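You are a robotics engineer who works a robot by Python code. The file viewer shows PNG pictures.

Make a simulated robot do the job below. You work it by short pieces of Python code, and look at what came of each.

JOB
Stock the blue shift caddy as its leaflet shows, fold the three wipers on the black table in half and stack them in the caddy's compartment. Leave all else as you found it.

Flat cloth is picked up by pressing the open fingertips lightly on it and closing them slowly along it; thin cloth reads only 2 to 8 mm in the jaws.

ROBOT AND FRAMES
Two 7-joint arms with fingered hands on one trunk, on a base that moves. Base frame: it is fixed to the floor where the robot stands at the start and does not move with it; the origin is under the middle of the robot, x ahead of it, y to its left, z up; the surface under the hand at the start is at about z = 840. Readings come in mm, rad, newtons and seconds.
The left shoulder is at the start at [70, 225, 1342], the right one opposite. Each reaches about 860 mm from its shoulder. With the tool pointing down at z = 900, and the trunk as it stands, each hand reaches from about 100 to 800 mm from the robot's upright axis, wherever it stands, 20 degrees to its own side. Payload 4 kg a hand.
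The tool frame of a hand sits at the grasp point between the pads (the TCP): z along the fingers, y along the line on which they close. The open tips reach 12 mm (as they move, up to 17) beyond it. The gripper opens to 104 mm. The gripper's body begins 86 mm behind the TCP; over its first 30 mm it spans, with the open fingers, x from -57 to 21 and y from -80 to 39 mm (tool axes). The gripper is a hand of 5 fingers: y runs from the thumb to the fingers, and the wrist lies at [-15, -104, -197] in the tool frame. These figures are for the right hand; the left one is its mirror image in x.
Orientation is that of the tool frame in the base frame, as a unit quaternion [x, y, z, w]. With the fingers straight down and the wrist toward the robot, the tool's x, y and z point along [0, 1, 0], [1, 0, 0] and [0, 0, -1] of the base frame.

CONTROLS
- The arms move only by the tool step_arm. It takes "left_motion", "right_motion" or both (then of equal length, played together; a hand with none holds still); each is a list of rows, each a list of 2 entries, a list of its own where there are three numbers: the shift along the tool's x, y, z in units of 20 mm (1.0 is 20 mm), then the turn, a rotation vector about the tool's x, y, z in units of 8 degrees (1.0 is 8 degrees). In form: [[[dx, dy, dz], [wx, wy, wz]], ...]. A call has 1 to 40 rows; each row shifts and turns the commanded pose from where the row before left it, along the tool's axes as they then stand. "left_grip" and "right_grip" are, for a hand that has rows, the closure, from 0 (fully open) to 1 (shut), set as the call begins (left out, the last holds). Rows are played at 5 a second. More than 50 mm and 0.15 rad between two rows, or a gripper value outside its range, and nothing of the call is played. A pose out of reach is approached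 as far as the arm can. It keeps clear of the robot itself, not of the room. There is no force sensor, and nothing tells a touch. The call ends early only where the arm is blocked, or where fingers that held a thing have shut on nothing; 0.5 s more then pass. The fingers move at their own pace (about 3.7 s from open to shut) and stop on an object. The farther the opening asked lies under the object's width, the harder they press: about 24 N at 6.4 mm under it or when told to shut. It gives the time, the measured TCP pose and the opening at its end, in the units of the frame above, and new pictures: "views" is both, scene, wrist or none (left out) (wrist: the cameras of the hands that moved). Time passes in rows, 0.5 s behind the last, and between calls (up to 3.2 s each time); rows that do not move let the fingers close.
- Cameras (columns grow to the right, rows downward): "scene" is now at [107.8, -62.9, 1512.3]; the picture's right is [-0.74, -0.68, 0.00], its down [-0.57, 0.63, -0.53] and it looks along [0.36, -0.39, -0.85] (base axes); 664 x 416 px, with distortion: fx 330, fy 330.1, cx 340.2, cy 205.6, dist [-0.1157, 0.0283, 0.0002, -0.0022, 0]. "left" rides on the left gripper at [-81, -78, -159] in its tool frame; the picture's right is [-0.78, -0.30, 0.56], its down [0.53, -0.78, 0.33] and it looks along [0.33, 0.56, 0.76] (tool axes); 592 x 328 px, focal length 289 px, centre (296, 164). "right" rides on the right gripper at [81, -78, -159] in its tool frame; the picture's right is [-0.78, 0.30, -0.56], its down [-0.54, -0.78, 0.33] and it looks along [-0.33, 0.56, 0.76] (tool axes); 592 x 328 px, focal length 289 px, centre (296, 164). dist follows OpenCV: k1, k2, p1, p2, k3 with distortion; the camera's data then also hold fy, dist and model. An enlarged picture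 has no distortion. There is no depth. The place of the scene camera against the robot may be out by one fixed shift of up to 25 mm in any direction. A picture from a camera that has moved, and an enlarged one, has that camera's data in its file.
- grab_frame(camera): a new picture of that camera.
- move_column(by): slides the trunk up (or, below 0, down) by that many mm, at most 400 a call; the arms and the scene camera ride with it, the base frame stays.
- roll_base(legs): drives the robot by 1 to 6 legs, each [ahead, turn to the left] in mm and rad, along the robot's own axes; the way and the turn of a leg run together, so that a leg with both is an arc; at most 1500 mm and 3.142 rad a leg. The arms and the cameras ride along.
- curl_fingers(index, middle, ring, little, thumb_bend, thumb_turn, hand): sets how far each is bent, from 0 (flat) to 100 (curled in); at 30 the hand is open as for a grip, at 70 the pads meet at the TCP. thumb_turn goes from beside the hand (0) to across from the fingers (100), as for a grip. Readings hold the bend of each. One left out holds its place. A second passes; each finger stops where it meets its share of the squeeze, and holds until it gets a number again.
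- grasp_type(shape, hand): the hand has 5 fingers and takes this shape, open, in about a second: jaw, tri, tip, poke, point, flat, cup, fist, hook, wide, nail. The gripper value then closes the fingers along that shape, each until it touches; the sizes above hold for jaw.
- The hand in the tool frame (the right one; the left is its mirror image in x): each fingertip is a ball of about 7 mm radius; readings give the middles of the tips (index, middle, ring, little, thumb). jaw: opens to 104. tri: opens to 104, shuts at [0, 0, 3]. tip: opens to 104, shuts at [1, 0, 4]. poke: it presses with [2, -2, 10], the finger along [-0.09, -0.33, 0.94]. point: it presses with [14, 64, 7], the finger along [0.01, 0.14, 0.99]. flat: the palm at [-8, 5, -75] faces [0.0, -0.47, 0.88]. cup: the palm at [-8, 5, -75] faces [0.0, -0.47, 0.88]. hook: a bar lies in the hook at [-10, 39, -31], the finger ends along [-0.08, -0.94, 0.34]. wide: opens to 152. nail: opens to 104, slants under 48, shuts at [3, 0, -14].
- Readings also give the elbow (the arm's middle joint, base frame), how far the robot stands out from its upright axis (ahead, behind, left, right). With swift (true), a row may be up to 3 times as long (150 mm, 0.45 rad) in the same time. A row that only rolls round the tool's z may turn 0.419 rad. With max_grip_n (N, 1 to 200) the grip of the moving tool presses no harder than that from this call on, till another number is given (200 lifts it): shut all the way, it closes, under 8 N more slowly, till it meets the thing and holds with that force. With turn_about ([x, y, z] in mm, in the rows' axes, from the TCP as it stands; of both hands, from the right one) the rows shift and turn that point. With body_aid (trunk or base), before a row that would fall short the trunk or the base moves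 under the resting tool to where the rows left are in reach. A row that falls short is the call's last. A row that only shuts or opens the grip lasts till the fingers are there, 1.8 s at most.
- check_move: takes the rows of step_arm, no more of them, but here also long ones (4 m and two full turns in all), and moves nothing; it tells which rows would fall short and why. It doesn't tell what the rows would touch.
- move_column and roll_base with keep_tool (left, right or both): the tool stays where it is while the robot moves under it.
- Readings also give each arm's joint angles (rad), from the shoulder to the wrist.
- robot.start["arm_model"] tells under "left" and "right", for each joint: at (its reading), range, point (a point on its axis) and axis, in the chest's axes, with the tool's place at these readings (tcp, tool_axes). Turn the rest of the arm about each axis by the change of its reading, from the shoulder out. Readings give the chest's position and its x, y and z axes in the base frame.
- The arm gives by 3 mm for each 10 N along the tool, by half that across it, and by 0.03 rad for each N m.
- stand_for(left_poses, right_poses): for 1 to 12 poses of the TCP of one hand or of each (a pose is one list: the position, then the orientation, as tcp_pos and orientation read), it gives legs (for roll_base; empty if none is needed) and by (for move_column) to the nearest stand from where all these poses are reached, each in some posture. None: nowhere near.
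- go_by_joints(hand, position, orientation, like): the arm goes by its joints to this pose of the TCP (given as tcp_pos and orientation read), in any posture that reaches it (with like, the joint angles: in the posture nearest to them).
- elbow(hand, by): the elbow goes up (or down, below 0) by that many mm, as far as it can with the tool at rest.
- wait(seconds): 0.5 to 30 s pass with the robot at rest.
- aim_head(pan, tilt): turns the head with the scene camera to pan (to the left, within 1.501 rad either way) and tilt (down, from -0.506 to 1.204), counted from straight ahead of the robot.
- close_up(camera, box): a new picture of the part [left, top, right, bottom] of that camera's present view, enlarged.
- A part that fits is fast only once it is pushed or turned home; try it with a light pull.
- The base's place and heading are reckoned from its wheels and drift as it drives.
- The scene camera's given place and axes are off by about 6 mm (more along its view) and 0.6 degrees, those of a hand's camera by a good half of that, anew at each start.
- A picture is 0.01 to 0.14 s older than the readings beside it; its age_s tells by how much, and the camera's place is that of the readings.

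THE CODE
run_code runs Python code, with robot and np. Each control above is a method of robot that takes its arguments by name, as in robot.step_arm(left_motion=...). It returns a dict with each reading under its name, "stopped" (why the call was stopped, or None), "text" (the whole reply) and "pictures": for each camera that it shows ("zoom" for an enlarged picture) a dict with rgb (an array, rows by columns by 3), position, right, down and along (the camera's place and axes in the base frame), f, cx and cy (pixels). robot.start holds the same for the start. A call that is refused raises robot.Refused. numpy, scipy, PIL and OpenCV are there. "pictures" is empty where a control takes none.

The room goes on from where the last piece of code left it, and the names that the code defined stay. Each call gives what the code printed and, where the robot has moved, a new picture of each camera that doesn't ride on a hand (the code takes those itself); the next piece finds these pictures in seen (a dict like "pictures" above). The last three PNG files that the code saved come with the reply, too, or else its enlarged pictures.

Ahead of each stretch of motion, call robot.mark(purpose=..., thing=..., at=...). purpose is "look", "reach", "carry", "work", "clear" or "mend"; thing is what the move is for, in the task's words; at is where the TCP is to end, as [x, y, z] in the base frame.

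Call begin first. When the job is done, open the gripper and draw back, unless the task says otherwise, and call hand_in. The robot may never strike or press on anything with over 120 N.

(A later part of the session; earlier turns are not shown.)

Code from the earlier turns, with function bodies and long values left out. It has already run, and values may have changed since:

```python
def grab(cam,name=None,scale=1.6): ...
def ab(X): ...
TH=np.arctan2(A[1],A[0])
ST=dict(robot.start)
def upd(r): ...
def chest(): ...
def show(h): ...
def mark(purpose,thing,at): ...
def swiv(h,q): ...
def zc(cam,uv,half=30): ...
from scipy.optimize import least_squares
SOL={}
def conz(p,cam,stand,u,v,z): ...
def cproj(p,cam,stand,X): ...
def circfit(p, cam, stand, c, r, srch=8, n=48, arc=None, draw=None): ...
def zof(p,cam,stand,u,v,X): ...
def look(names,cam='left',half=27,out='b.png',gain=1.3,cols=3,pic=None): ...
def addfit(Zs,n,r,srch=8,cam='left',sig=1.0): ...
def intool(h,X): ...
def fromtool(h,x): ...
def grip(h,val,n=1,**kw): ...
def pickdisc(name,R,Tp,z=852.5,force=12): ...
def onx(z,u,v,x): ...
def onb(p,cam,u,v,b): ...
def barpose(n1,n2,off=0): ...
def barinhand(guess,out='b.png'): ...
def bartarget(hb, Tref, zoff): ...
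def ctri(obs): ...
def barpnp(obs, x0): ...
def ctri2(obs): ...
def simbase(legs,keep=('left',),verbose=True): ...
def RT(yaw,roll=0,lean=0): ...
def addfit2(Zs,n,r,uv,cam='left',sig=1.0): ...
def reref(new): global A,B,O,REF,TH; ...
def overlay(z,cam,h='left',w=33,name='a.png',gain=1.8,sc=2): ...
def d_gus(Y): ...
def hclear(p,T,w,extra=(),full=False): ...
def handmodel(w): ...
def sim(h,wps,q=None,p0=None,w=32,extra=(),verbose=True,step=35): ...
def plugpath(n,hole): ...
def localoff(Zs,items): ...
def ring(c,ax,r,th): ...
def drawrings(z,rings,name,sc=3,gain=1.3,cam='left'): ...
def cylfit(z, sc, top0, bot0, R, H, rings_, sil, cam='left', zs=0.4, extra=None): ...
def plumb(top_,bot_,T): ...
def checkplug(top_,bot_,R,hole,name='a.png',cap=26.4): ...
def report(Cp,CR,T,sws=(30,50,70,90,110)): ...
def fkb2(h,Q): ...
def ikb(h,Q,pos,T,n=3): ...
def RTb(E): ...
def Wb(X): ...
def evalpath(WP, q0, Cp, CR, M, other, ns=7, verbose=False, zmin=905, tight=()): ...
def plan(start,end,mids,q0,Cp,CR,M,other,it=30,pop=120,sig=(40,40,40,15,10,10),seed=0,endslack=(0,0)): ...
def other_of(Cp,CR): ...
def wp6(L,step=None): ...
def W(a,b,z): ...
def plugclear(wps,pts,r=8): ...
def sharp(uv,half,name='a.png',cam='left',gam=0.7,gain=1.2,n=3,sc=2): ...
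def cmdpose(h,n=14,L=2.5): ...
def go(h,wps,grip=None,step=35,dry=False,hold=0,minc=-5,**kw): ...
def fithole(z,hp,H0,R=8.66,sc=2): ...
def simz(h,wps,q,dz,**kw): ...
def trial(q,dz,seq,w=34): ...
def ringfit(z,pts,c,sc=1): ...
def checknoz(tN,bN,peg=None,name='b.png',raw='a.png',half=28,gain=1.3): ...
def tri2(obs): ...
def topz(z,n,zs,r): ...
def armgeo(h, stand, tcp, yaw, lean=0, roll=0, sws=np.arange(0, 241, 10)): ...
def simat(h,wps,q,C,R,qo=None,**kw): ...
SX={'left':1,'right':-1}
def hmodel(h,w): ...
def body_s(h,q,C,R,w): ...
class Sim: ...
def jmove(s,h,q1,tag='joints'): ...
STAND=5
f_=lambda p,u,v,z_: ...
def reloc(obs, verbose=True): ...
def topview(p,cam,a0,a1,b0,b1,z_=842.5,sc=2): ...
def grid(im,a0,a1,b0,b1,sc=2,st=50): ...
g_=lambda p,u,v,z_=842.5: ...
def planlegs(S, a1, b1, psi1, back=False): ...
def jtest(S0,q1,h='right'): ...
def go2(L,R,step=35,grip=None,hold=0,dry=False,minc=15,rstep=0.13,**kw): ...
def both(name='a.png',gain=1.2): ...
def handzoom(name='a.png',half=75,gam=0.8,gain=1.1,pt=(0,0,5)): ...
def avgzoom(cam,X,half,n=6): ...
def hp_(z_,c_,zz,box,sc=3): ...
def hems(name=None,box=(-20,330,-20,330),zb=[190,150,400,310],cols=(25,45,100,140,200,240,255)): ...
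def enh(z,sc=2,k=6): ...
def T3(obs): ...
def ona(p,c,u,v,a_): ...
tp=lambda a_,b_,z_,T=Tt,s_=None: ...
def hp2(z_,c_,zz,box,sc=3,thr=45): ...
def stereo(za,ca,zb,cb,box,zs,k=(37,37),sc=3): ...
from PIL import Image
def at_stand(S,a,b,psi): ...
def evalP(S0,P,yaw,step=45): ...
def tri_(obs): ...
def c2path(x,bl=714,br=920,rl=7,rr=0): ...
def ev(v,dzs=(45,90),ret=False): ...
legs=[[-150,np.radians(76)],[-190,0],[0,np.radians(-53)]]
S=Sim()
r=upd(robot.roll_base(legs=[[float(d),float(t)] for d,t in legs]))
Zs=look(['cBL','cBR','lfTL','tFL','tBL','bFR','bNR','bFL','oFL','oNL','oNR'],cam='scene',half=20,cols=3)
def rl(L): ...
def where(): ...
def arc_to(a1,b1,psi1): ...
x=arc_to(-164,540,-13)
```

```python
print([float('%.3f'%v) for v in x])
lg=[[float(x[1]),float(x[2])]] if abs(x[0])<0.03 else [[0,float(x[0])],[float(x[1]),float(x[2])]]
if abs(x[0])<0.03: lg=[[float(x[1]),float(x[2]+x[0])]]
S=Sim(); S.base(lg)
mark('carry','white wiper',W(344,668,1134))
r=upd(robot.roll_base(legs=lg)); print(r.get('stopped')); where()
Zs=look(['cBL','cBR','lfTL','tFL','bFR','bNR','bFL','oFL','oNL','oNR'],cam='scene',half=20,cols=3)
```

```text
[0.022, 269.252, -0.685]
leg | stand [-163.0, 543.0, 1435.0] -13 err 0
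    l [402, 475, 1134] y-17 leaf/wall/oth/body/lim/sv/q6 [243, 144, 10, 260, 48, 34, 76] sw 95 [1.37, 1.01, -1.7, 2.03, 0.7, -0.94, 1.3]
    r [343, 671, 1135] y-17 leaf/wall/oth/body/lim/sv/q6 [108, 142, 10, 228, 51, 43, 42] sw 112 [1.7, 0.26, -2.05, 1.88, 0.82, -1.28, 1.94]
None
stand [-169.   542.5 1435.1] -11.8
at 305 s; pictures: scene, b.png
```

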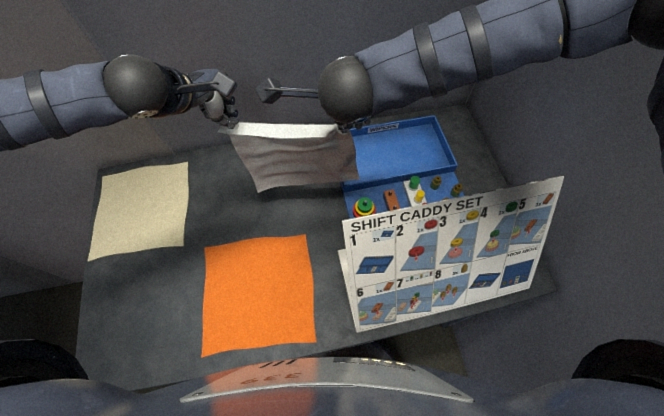

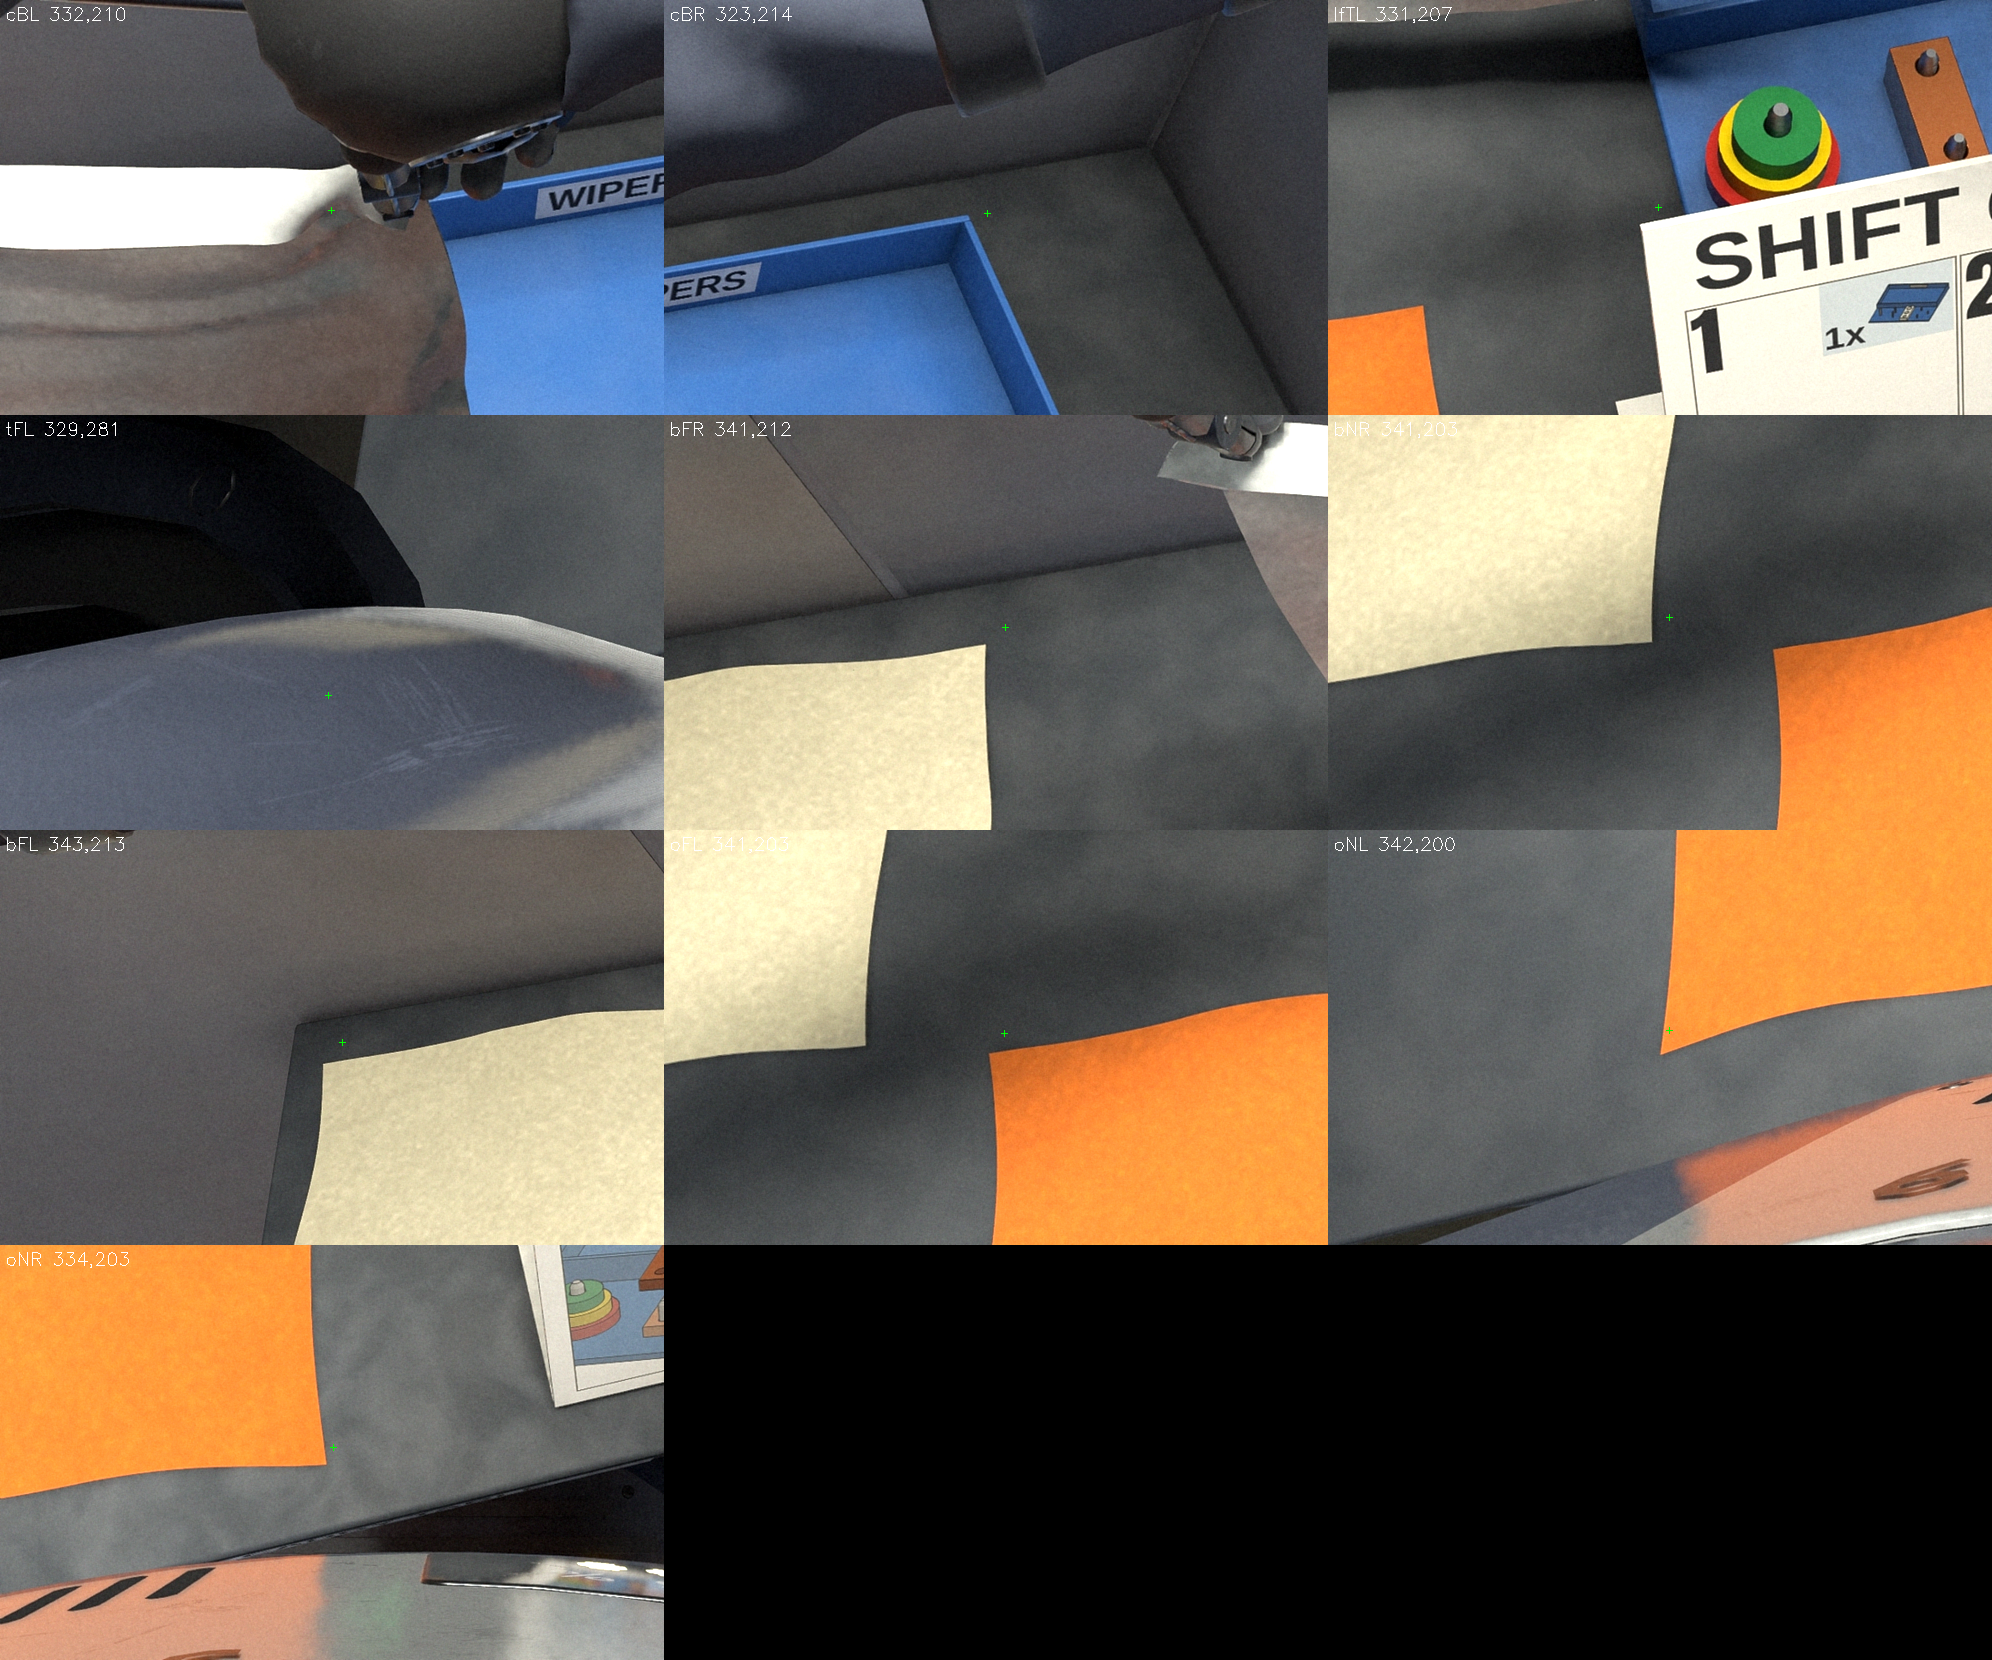

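```python
rl([('cBR',969.5,215.5),('lfTL',1640.5,224),('bFR',985.5,644.5),('bNR',1652,642),('bFL',323.5,1063.5),('oFL',989.5,1053),('oNL',1660.5,1054.5),('oNR',326,1464.5)])
where()
CMD={h:cmdpose(h,n=20,L=2.0) for h in SX}
S=Sim(); S.arms(*c2path((-22,-17,-15,-10,15,-2)))
print({k:ab(v).round(1).tolist() for k,v in SOL['P'].items() if k[0]=='c'})
```

```text
reloc [3.7, -1.9, -11.2] res mm [0.1, 0.9, 0.7, 0.2, -0.0, -0.1, 0.5, -1.6, -1.8, 0.1, -0.2, 0.2, -0.1, -0.2, 0.2, -0.1]
stand [-163.9  544.1 1435.1] -12.4
cmd-meas [-0.78, 1.28, 0.96] [-0.14, -0.1, 0.19] res 0.40 20
cmd-meas [-0.82, 1.37, 0.84] [-0.13, -0.09, 0.16] res 0.52 20
arms0 | stand [-164.0, 544.0, 1435.0] -12 err 0
    l [400, 594, 1110] y-17 leaf/wall/oth/body/lim/sv/q6 [209, 135, 10, 261, 51, 35, 61] sw 92 [1.39, 0.57, -1.69, 1.69, 0.98, -1.09, 1.26]
    r [400, 800, 1110] y-17 leaf/wall/oth/body/lim/sv/q6 [154, 82, 10, 235, 48, 32, 47] sw 114 [1.68, 0.48, -2.09, 1.54, 1.18, -0.94, 1.36]
arms1 | stand [-164.0, 544.0, 1435.0] -12 err 0
    l [392, 714, 1098] y-22 leaf/wall/oth/body/lim/sv/q6 [194, 135, 32, 247, 63, 35, 61] sw 90 [1.37, 0.23, -1.68, 1.4, 1.0, -1.08, 1.22]
    r [392, 920, 1098] y-22 leaf/wall/oth/body/lim/sv/q6 [194, 32, 32, 279, 44, 28, 77] sw 115 [1.67, 0.69, -2.13, 1.48, 1.21, -0.85, 1.19]
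arms2 | stand [-164.0, 544.0, 1435.0] -12 err 0
    l [390, 714, 1050] y-22 leaf/wall/oth/body/lim/sv/q6 [178, 140, 41, 240, 60, 33, 65] sw 90 [1.29, 0.2, -1.72, 1.33, 0.94, -1.0, 1.23]
    r [390, 920, 1050] y-22 leaf/wall/oth/body/lim/sv/q6 [170, 35, 41, 296, 42, 26, 88] sw 117 [1.58, 0.65, -2.15, 1.42, 1.14, -0.77, 1.24]
arms3 | stand [-164.0, 544.0, 1435.0] -12 err 0
    l [500, 714, 938] y-17 leaf/wall/oth/body/lim/sv/q6 [123, 54, 34, 197, 44, 24, 75] sw 87 [1.01, 0.03, -1.74, 0.76, 0.13, -0.56, 1.67]
    r [500, 920, 938] y-17 leaf/wall/oth/body/lim/sv/q6 [62, 47, 34, 252, 41, 20, 98] sw 113 [1.14, 0.35, -1.99, 0.79, 0.23, -0.44, 1.8]
arms4 | stand [-164.0, 544.0, 1435.0] -12 err 0
    l [460, 714, 920] y-16 leaf/wall/oth/body/lim/sv/q6 [111, 65, 30, 197, 44, 24, 106] sw 88 [1.02, 0.04, -1.77, 0.84, 0.37, -0.64, 1.53]
    r [460, 920, 920] y-16 leaf/wall/oth/body/lim/sv/q6 [62, 72, 30, 256, 46, 18, 126] sw 119 [1.2, 0.4, -2.11, 0.9, 0.51, -0.42, 1.63]
arms5 | stand [-164.0, 544.0, 1435.0] -12 err 0
    l [412, 714, 870] y-15 leaf/wall/oth/body/lim/sv/q6 [82, 99, 28, 178, 38, 20, 106] sw 86 [0.95, -0.02, -1.78, 0.75, 0.53, -0.64, 1.43]
    r [412, 920, 870] y-15 leaf/wall/oth/body/lim/sv/q6 [36, 105, 28, 255, 33, 13, 129] sw 127 [1.17, 0.38, -2.23, 0.85, 0.79, -0.34, 1.47]
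{'cBL': [532.4, 675.1, 879.2], 'cBR': [532.3, 983.9, 879.2], 'cML': [358.2, 673.8, 879.2], 'cMR': [357.1, 983.2, 879.2]}
at 305 s; pictures: scene
```

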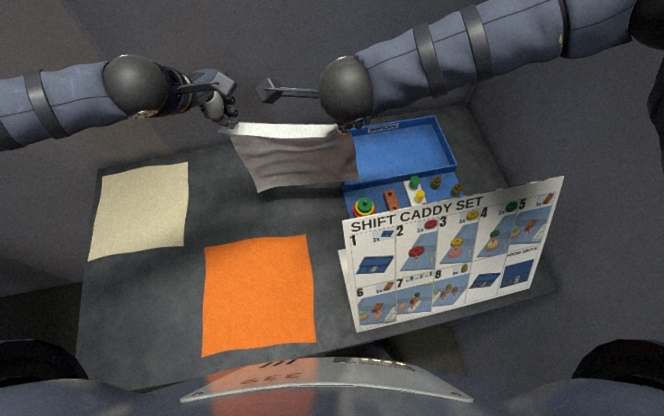

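```python
mark('carry','white wiper',W(395,690,1100))
r=go2(wp6([[402,590,1118,-18,7,-4],[398,688,1102,-22,7,-10]],30),wp6([[402,796,1118,-18,0,-4],[398,894,1102,-22,0,-10]],30),hold=2)
print(r.get('stopped')); show('right')
pl_,pr_=both('c.png')
ps=grab('scene'); z=zc('scene',cproj(ps,'scene',STAND,W(420,820,930))[0],70)
Image.fromarray(np.clip((z['rgb']/255)**0.8*280,0,255).astype('uint8')).resize((1328,830),Image.BICUBIC).save('b.png')
```

```text
11 rows; predicted {'left': ([201, 134, 10, 253, 50, 34, 62], 90, [1.37, 0.3, -1.67, 1.46, 1.01, -1.08, 1.2]), 'right': ([154, 45, 10, 234, 43, 29, 46], 116, [1.69, 0.63, -2.13, 1.49, 1.21, -0.87, 1.25])} err 0
left [397.0, 688.1, 1101.6] w 0.0 sw 90 [1.38, 0.3, -1.68, 1.46, 1.01, -1.07, 1.2] meas-cmd [-1.0, 0.3, -0.4] [[-6.3, -1.6, 3.4], [10.8, 0.1, 4.0], [26.8, 0.1, 0.5], [42.2, 2.4, -12.1], [0.1, -9.3, 2.2]]
right [397.5, 894.2, 1101.8] w 0.0 sw 116 [1.69, 0.64, -2.13, 1.49, 1.21, -0.86, 1.25] meas-cmd [-0.5, 0.0, -0.2] [[6.7, 7.3, 5.4], [-11.9, 1.4, 3.2], [-28.1, -0.4, 1.4], [-43.0, 1.8, -11.5], [-0.8, -5.1, 2.6]]
None
right abz [ 397.5  894.2 1101.8] yaw -22.1 tilt 9.8 w 0.0 q [1.69, 0.64, -2.13, 1.49, 1.21, -0.86, 1.25] ((179, 'thumb'), (39, 'upper'), array([  84., 1015., 1456.])) chest z 1434.3
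at 309 s; pictures: scene, c.png, b.png
```

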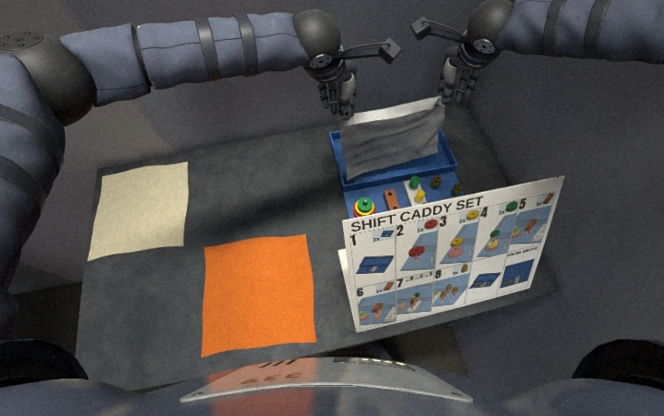

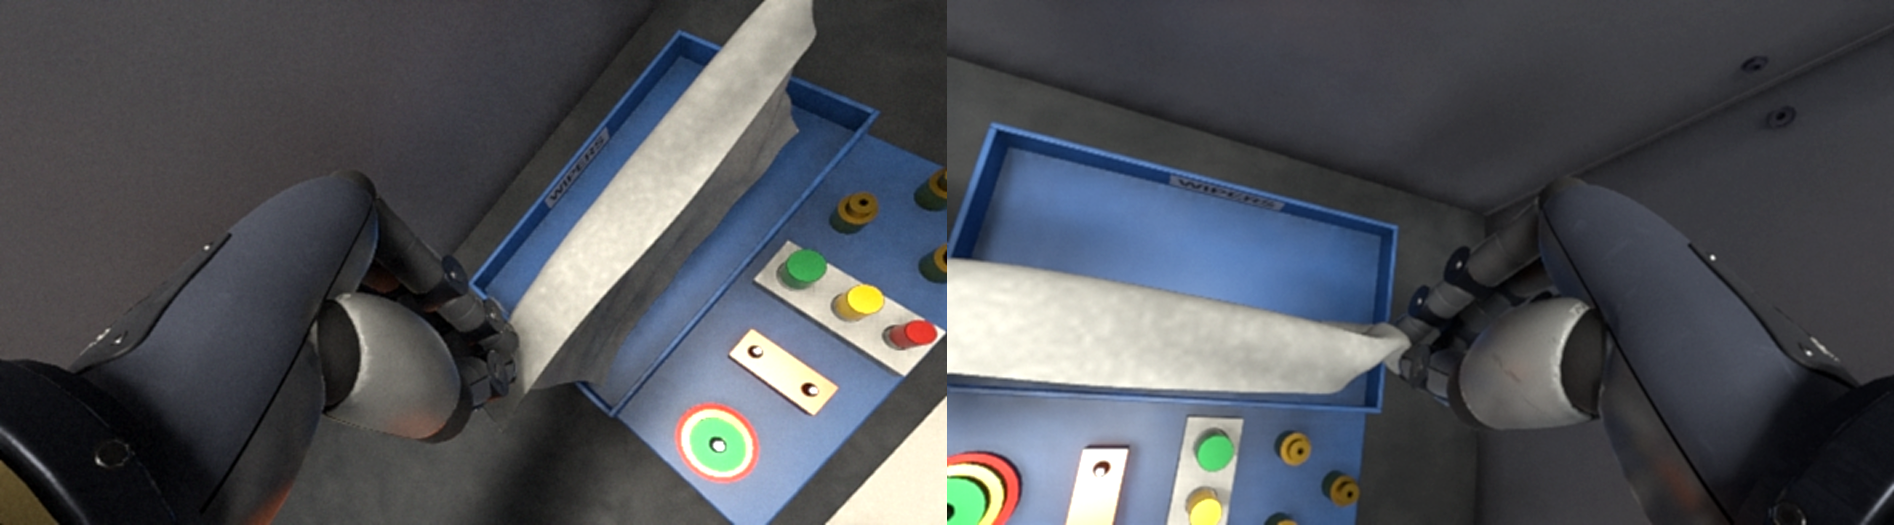

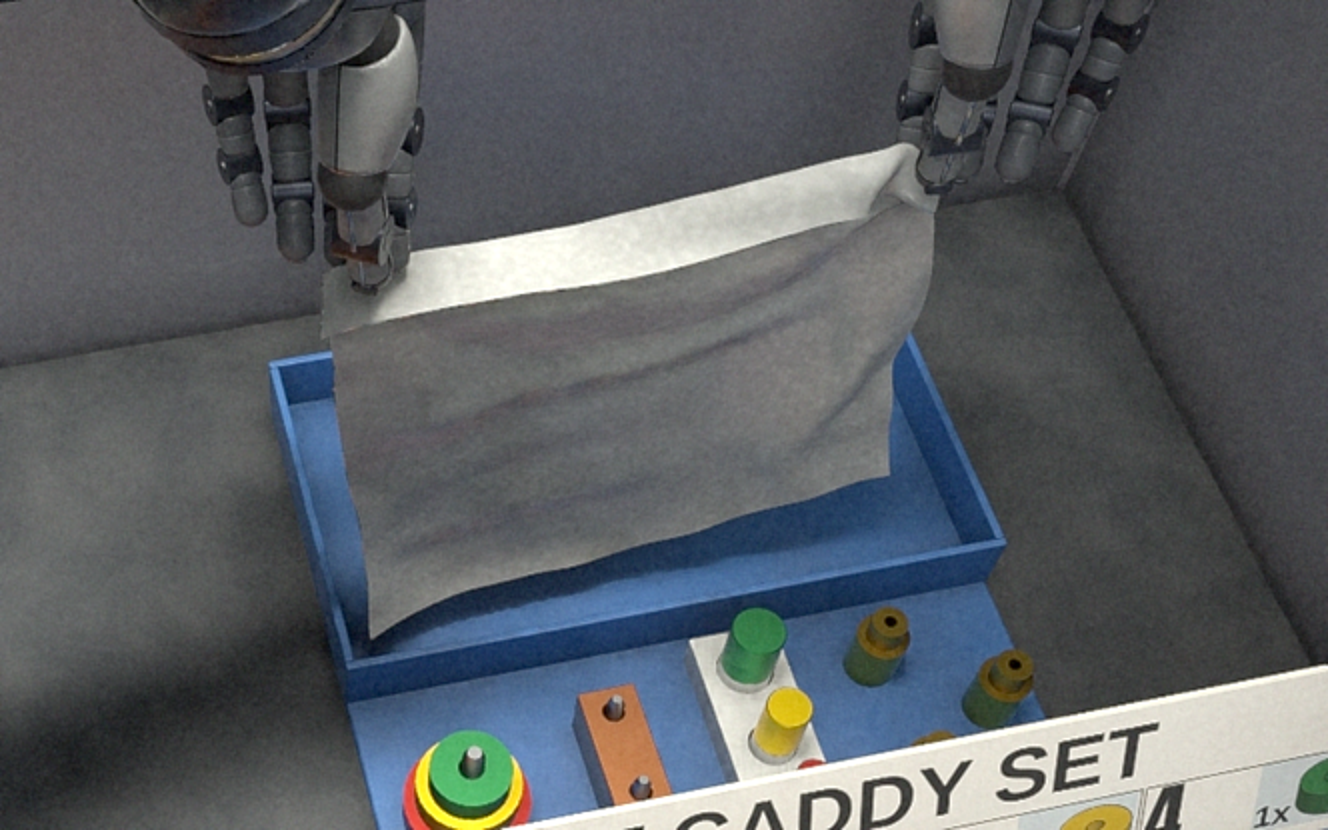

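```python
def TT(*obs):
    o=[]
    for c,u,v in obs:
        o.append((z,'scene',u/2-.25,v/2-.25) if c=='s' else (pl_,'left',u/1.6-.2,v/1.6-.2) if c=='l' else (pr_,'right',(u-947)/1.6-.2,v/1.6-.2))
    X,res=tri_(o); return X.tolist(),res
print('BL',TT(('s',371,639),('l',604,386)))
print('BR',TT(('s',889,475),('l',798,131)))
print('cMR',TT(('s',1005,543),('l',879,112),('r',1381,412)))
print('cBL',TT(('s',269,362),('r',993,124)))
print('cML',TT(('s',347,670),('l',612,417)))
```

```text
BL ([382.0, 687.9, 862.6], [1.0, 1.0])
BR ([393.2, 932.7, 900.1], [0.1, 0.1])
cMR ([360.1, 983.6, 877.6], [0.6, 1.3, 1.1])
cBL ([536.6, 673.8, 876.8], [0.2, 0.2])
cML ([361.1, 673.2, 874.0], [0.4, 0.4])
at 309 s; pictures: none, as the robot has not moved
```

```python
mark('work','white wiper',W(440,721,1040))
L=wp6([[397,721,1102,-25,7,-12],[398,721,1084,-25,7,-12]],12)+wp6([[420,721,1068,-24,7,-9],[445,721,1040,-22,7,-3]],9)
R=wp6([[392,925,1070,-25,0,-12],[393,925,1050,-25,0,-12]],12)+wp6([[417,925,1034,-24,0,-9],[443,925,1005,-22,0,-3]],9)
r=go2(L,R,hold=1)
print(r.get('stopped')); show('right')
def views(X=(430,825,900),half=62):
    global pl_,pr_,z
    pl_,pr_=both('c.png')
    ps=grab('scene'); z=zc('scene',cproj(ps,'scene',STAND,W(*X))[0],half)
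    Image.fromarray(np.clip((z['rgb']/255)**0.8*280,0,255).astype('uint8')).resize((1328,830),Image.BICUBIC).save('b.png')
views()
```

```text
16 rows; predicted {'left': ([193, 93, 43, 238, 56, 28, 63], 90, [1.27, 0.16, -1.72, 1.15, 0.86, -0.86, 1.18]), 'right': ([143, 41, 43, 286, 40, 21, 85], 120, [1.45, 0.51, -2.16, 1.15, 1.02, -0.63, 1.32])} err 0
left [443.4, 721.6, 1039.3] w 0.0 sw 88 [1.24, 0.16, -1.69, 1.15, 0.84, -0.87, 1.17] meas-cmd [-1.7, -0.1, -0.7] [[-6.3, -1.6, 3.4], [10.8, 0.1, 4.0], [26.8, 0.1, 0.5], [42.2, 2.4, -12.1], [0.1, -9.3, 2.2]]
right [442.9, 925.6, 1004.7] w 0.0 sw 118 [1.43, 0.51, -2.13, 1.14, 1.01, -0.63, 1.31] meas-cmd [-0.3, -0.6, -0.3] [[6.7, 7.3, 5.4], [-11.9, 1.4, 3.2], [-28.1, -0.4, 1.4], [-43.0, 1.8, -11.5], [-0.8, -5.1, 2.6]]
None
right abz [ 442.9  925.6 1004.7] yaw -21.8 tilt 3.0 w 0.0 q [1.43, 0.51, -2.13, 1.14, 1.01, -0.63, 1.31] ((137, 'fore'), (70, 'upper'), array([ 108.,  984., 1385.])) chest z 1437.5
at 312 s; pictures: scene, c.png, b.png
```

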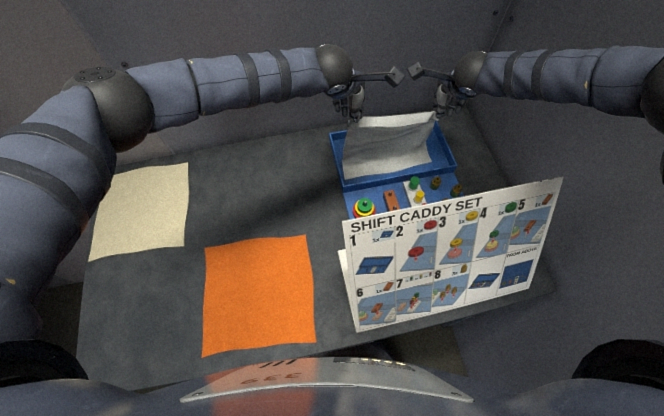

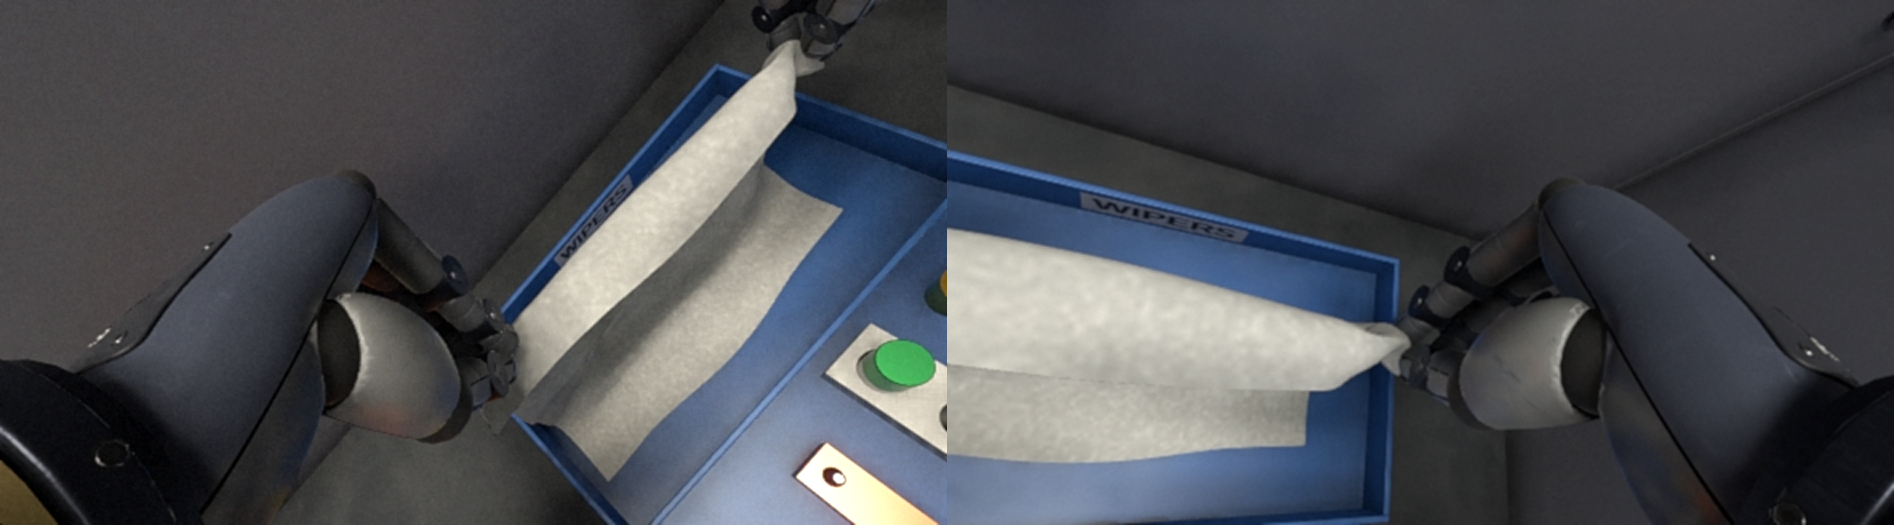

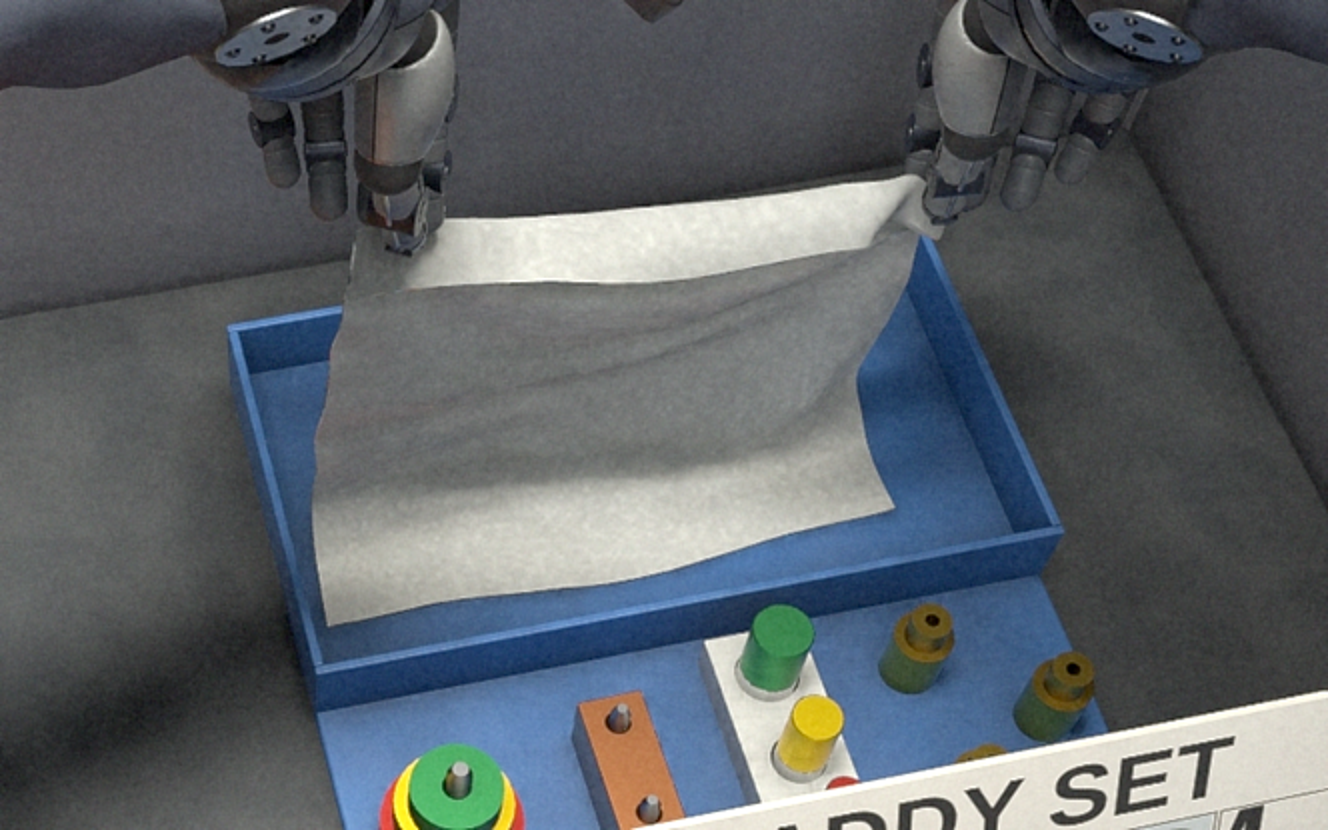

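```python
print('BL',TT(('s',328,626),('l',609,481)))
print('BR',TT(('s',895,508),('l',842,209),('r',1305,445)))
def onz(c,u,v,zz):
    X=conz(z,'scene',STAND,u/2-.25,v/2-.25,zz) if c=='s' else conz(pl_,'left',STAND,u/1.6-.2,v/1.6-.2,zz) if c=='l' else conz(pr_,'right',STAND,(u-947)/1.6-.2,v/1.6-.2,zz)
    return ab(X).round(1).tolist()
for o in [('s',328,626),('l',609,481),('s',895,508),('l',842,209),('r',1305,445),('s',450,600),('s',640,578),('s',780,537),('l',660,425),('l',745,340),('l',790,272),('l',556,425),('l',765,167),('r',1307,393)]: print(o,onz(*o,851))
print('TL',TT(('s',343,303),('l',497,434)), 'TR',TT(('s',936,240),('l',823,66)))
```

```text
BL ([399.1, 686.4, 846.1], [0.1, 0.1])
BR ([403.4, 935.1, 847.8], [0.5, 1.1, 0.8])
('s', 328, 626) [396.1, 685.7, 851.0]
('l', 609, 481) [398.6, 687.2, 851.0]
('s', 895, 508) [401.0, 933.1, 851.0]
('l', 842, 209) [404.0, 933.8, 851.0]
('r', 1305, 445) [402.7, 934.0, 851.0]
('s', 450, 600) [397.4, 737.8, 851.0]
('s', 640, 578) [390.7, 817.6, 851.0]
('s', 780, 537) [397.6, 880.9, 851.0]
('l', 660, 425) [398.3, 740.0, 851.0]
('l', 745, 340) [394.5, 822.0, 851.0]
('l', 790, 272) [401.9, 878.1, 851.0]
('l', 556, 425) [450.5, 687.0, 851.0]
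('l', 765, 167) [461.9, 938.3, 851.0]
('r', 1307, 393) [435.5, 931.9, 851.0]
TL ([423.9, 695.3, 1017.3], [0.1, 0.1]) TR ([435.2, 928.0, 981.5], [1.3, 1.3])
at 312 s; pictures: none, as the robot has not moved
```

```python
mark('work','white wiper',W(440,716,905))
L=wp6([[478,719,1008,-20,7,7],[507,718,977,-17,7,16],[490,717,968,-17,7,12],[462,716,945,-16,7,5],[440,715,915,-15,7,0]],10)
R=wp6([[474,923,976,-20,0,7],[501,922,948,-17,0,16],[488,921,940,-17,0,12],[465,920,922,-16,0,5],[446,919,900,-15,0,0]],10)
r=go2(L,R,hold=1)
print(r.get('stopped')); show('right'); show('left'); views((440,815,870),52)
```

```text
21 rows; predicted {'left': ([109, 47, 33, 194, 42, 22, 88], 85, [1.01, 0.02, -1.72, 0.82, 0.54, -0.69, 1.38]), 'right': ([66, 60, 33, 254, 30, 10, 110], 128, [1.21, 0.33, -2.26, 0.78, 0.94, -0.32, 1.36])} err 0
left [439.3, 716.1, 914.0] w 0.0 sw 85 [1.01, 0.02, -1.72, 0.83, 0.54, -0.69, 1.38] meas-cmd [-1.0, -0.8, -1.0] [[-6.3, -1.6, 3.4], [11.2, 2.2, 4.0], [26.8, 0.1, 0.5], [42.2, 2.4, -12.1], [0.1, -9.3, 2.2]]
right [445.0, 919.3, 899.7] w 0.0 sw 121 [1.18, 0.37, -2.12, 0.79, 0.9, -0.37, 1.27] meas-cmd [-1.0, 0.1, -0.3] [[6.7, 7.3, 5.4], [-11.9, 1.4, 3.2], [-28.1, -0.4, 1.4], [-43.0, 1.8, -11.5], [-0.8, -5.1, 2.6]]
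None
right abz [445.  919.3 899.7] yaw -15.2 tilt 0.3 w 0.0 q [1.18, 0.37, -2.12, 0.79, 0.9, -0.37, 1.27] ((56, 'fore'), (100, 'fing'), array([ 112.,  940., 1305.])) chest z 1435.4
left abz [439.3 716.1 914. ] yaw -15.3 tilt 6.9 w 0.0 q [1.01, 0.02, -1.72, 0.83, 0.54, -0.69, 1.38] ((103, 'fore'), (95, 'fing'), array([ 221.,  410., 1257.])) chest z 1435.4
at 317 s; pictures: scene, c.png, b.png
```

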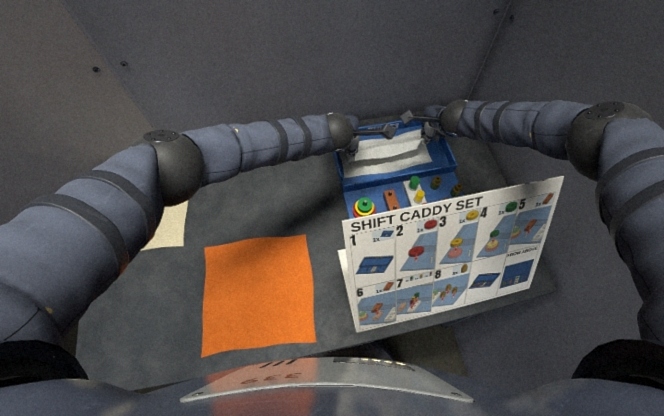

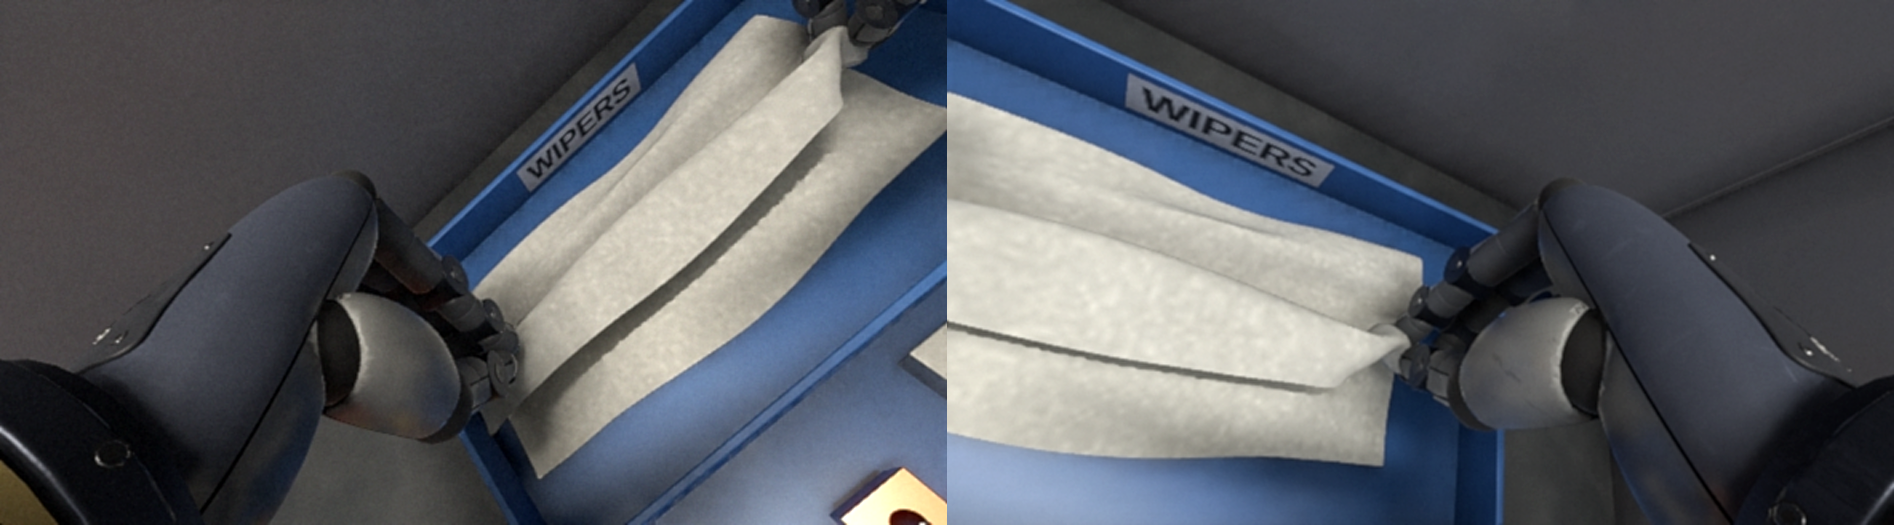

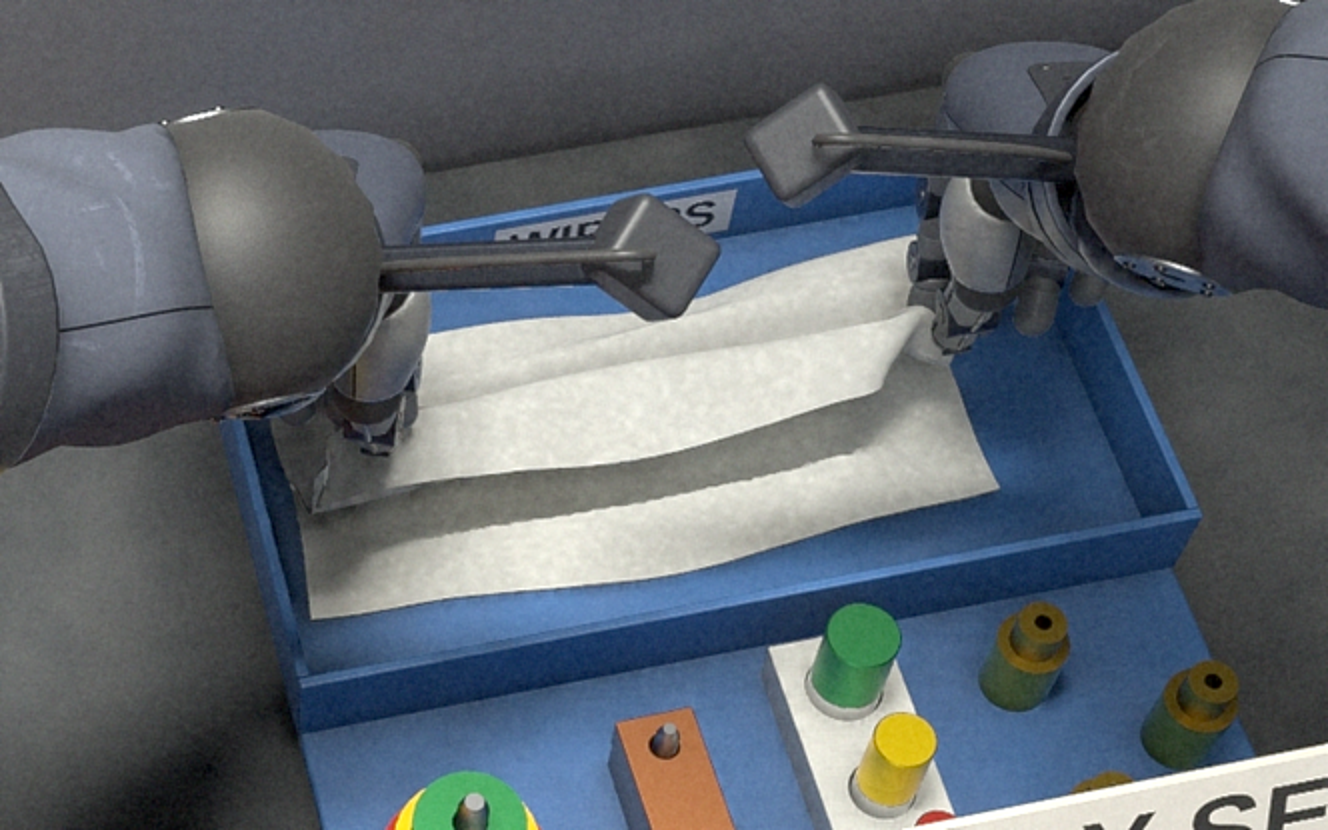

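```python
print('BL',TT(('s',311,619),('l',539,479)),onz('l',539,479,850.5))
print('BR',TT(('s',999,489),('r',1383,465)),onz('r',1383,465,850.5))
print('TL',TT(('s',312,514),('l',492,436)), 'TR',TT(('s',932,366),('l',868,58)))
print('kink',TT(('s',882,389),('l',843,107),('r',1335,388)))
print('foldR',TT(('l',755,15),('r',1421,259)))
for o in [('s',430,335),('s',540,318),('s',700,297),('s',800,262),('s',910,236),('l',475,290),('l',560,212),('l',650,135),('l',700,72),('r',1200,190),('r',950,93)]: print(o,onz(*o,858))
for o in [('s',450,478),('s',620,463),('s',750,428)]: print(o,onz(*o,890))
print('cML',onz('s',298,683,879.2),'cMR',onz('s',1200,513,879.2))
```

```text
BL ([402.1, 685.6, 848.8], [0.4, 0.4]) [402.1, 685.8, 850.5]
BR ([402.3, 935.4, 848.3], [0.8, 0.8]) [402.3, 935.2, 850.5]
TL ([419.4, 689.4, 886.7], [0.5, 0.5]) TR ([432.6, 911.2, 888.7], [1.7, 1.7])
kink ([425.5, 889.7, 888.2], [0.6, 0.2, 0.5])
foldR ([511.1, 940.1, 858.3], [0.4, 0.4])
('s', 430, 335) [503.7, 752.8, 858.0]
('s', 540, 318) [502.6, 793.5, 858.0]
('s', 700, 297) [499.2, 852.6, 858.0]
('s', 800, 262) [506.7, 893.0, 858.0]
('s', 910, 236) [509.5, 936.2, 858.0]
('l', 475, 290) [503.1, 718.5, 858.0]
('l', 560, 212) [503.0, 785.9, 858.0]
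('l', 650, 135) [500.1, 851.5, 858.0]
('l', 700, 72) [508.6, 896.8, 858.0]
('r', 1200, 190) [503.5, 822.8, 858.0]
('r', 950, 93) [505.6, 736.7, 858.0]
('s', 450, 478) [420.7, 737.2, 890.0]
('s', 620, 463) [414.3, 794.2, 890.0]
('s', 750, 428) [418.6, 840.9, 890.0]
cML [360.7, 671.8, 879.2] cMR [359.6, 982.3, 879.2]
at 317 s; pictures: none, as the robot has not moved
```

```python
L=wp6([[455,718,975,-18,7,3],[440,724,1040,-23,7,-6],[405,729,1088,-27,7,-12],[378,730,1100,-28,7,-14]],18)
R=wp6([[455,921,948,-18,0,3],[440,927,1008,-23,0,-6],[402,932,1055,-27,0,-12],[372,933,1066,-28,0,-14]],18)
go2(L,R,dry=True)
S=Sim(); S.arms(L,R)
```

```text
14 rows; predicted {'left': ([116, 90, 34, 201, 45, 24, 59], 87, [1.35, 0.17, -1.63, 1.32, 1.1, -1.11, 1.03]), 'right': ([67, 29, 34, 261, 46, 14, 82], 114, [1.59, 0.71, -2.1, 1.44, 1.23, -0.88, 1.22])} err 0
every row is in reach
left fingertips at the last pose, as now bent (base frame): [[566.0, -308.0, 1098.0], [580.0, -298.0, 1094.0], [591.0, -286.0, 1097.0], [606.0, -278.0, 1106.0], [566.0, -298.0, 1100.0]]
right fingertips at the last pose, as now bent (base frame): [[507.0, -494.0, 1059.0], [490.0, -502.0, 1061.0], [477.0, -513.0, 1065.0], [469.0, -527.0, 1077.0], [493.0, -491.0, 1064.0]]
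arms0 | stand [-165.0, 544.0, 1435.0] -12 err 0
    l [455, 718, 975] y-18 leaf/wall/oth/body/lim/sv/q6 [116, 90, 34, 201, 45, 24, 94] sw 86 [1.11, 0.12, -1.71, 1.03, 0.55, -0.76, 1.36]
    r [455, 921, 948] y-18 leaf/wall/oth/body/lim/sv/q6 [67, 95, 34, 261, 46, 14, 119] sw 117 [1.26, 0.45, -2.07, 0.99, 0.72, -0.51, 1.45]
arms1 | stand [-165.0, 544.0, 1435.0] -12 err 0
    l [440, 724, 1040] y-23 leaf/wall/oth/body/lim/sv/q6 [155, 92, 42, 223, 53, 27, 81] sw 87 [1.25, 0.14, -1.67, 1.11, 0.92, -0.89, 1.08]
    r [440, 927, 1008] y-23 leaf/wall/oth/body/lim/sv/q6 [104, 76, 42, 276, 46, 19, 103] sw 117 [1.43, 0.51, -2.1, 1.12, 1.12, -0.67, 1.2]
arms2 | stand [-165.0, 544.0, 1435.0] -12 err 0
    l [405, 729, 1088] y-27 leaf/wall/oth/body/lim/sv/q6 [203, 101, 52, 238, 55, 29, 66] sw 87 [1.33, 0.16, -1.63, 1.23, 1.08, -1.04, 0.99]
    r [402, 932, 1055] y-27 leaf/wall/oth/body/lim/sv/q6 [157, 46, 52, 289, 47, 23, 87] sw 115 [1.55, 0.63, -2.09, 1.31, 1.24, -0.83, 1.18]
arms3 | stand [-165.0, 544.0, 1435.0] -12 err 0
    l [378, 730, 1100] y-28 leaf/wall/oth/body/lim/sv/q6 [187, 135, 57, 242, 57, 33, 59] sw 87 [1.35, 0.17, -1.63, 1.32, 1.1, -1.11, 1.03]
    r [372, 933, 1066] y-28 leaf/wall/oth/body/lim/sv/q6 [172, 29, 57, 298, 47, 28, 82] sw 114 [1.59, 0.71, -2.1, 1.44, 1.23, -0.88, 1.22]
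at 317 s; pictures: scene
```

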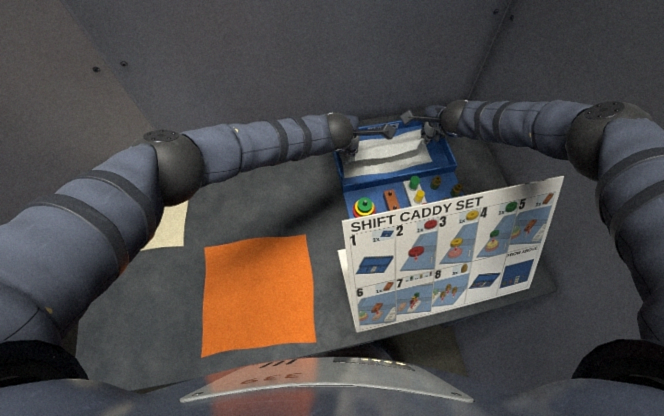

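```python
mark('mend','white wiper',W(378,730,1100))
L=wp6([[455,718,975,-18,7,3],[440,724,1045,-23,7,-6],[410,729,1096,-27,7,-12]],22)+wp6([[378,730,1100,-28,7,-14]],12)
R=wp6([[455,921,948,-18,0,3],[440,927,1012,-23,0,-6],[407,932,1062,-27,0,-12]],22)+wp6([[372,933,1066,-28,0,-14]],12)
r=go2(L,R,hold=2); print(r.get('stopped')); show('right'); views()
```

```text
15 rows; predicted {'left': ([116, 90, 34, 201, 45, 24, 60], 87, [1.35, 0.17, -1.63, 1.32, 1.1, -1.1, 1.03]), 'right': ([67, 29, 34, 261, 46, 14, 82], 114, [1.59, 0.7, -2.1, 1.44, 1.23, -0.88, 1.22])} err 0
left [377.2, 730.0, 1099.3] w 0.0 sw 86 [1.34, 0.17, -1.62, 1.31, 1.1, -1.1, 1.03] meas-cmd [-0.8, 0.3, -0.7] [[-6.3, -1.6, 3.4], [10.3, 1.0, 3.4], [26.8, 0.1, 0.5], [42.2, 2.4, -12.1], [0.1, -9.3, 2.2]]
right [371.0, 933.4, 1065.6] w 0.0 sw 113 [1.57, 0.72, -2.07, 1.44, 1.22, -0.89, 1.22] meas-cmd [-1.0, -0.1, -0.4] [[6.7, 7.3, 5.4], [-11.9, 1.4, 3.2], [-28.1, -0.4, 1.4], [-43.0, 1.8, -11.5], [-0.8, -5.1, 2.6]]
None
right abz [ 371.   933.4 1065.6] yaw -27.8 tilt 14.0 w 0.0 q [1.57, 0.72, -2.07, 1.44, 1.22, -0.89, 1.22] ((151, 'thumb'), (21, 'upper'), array([  65., 1033., 1429.])) chest z 1437.7
at 321 s; pictures: scene, c.png, b.png
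```

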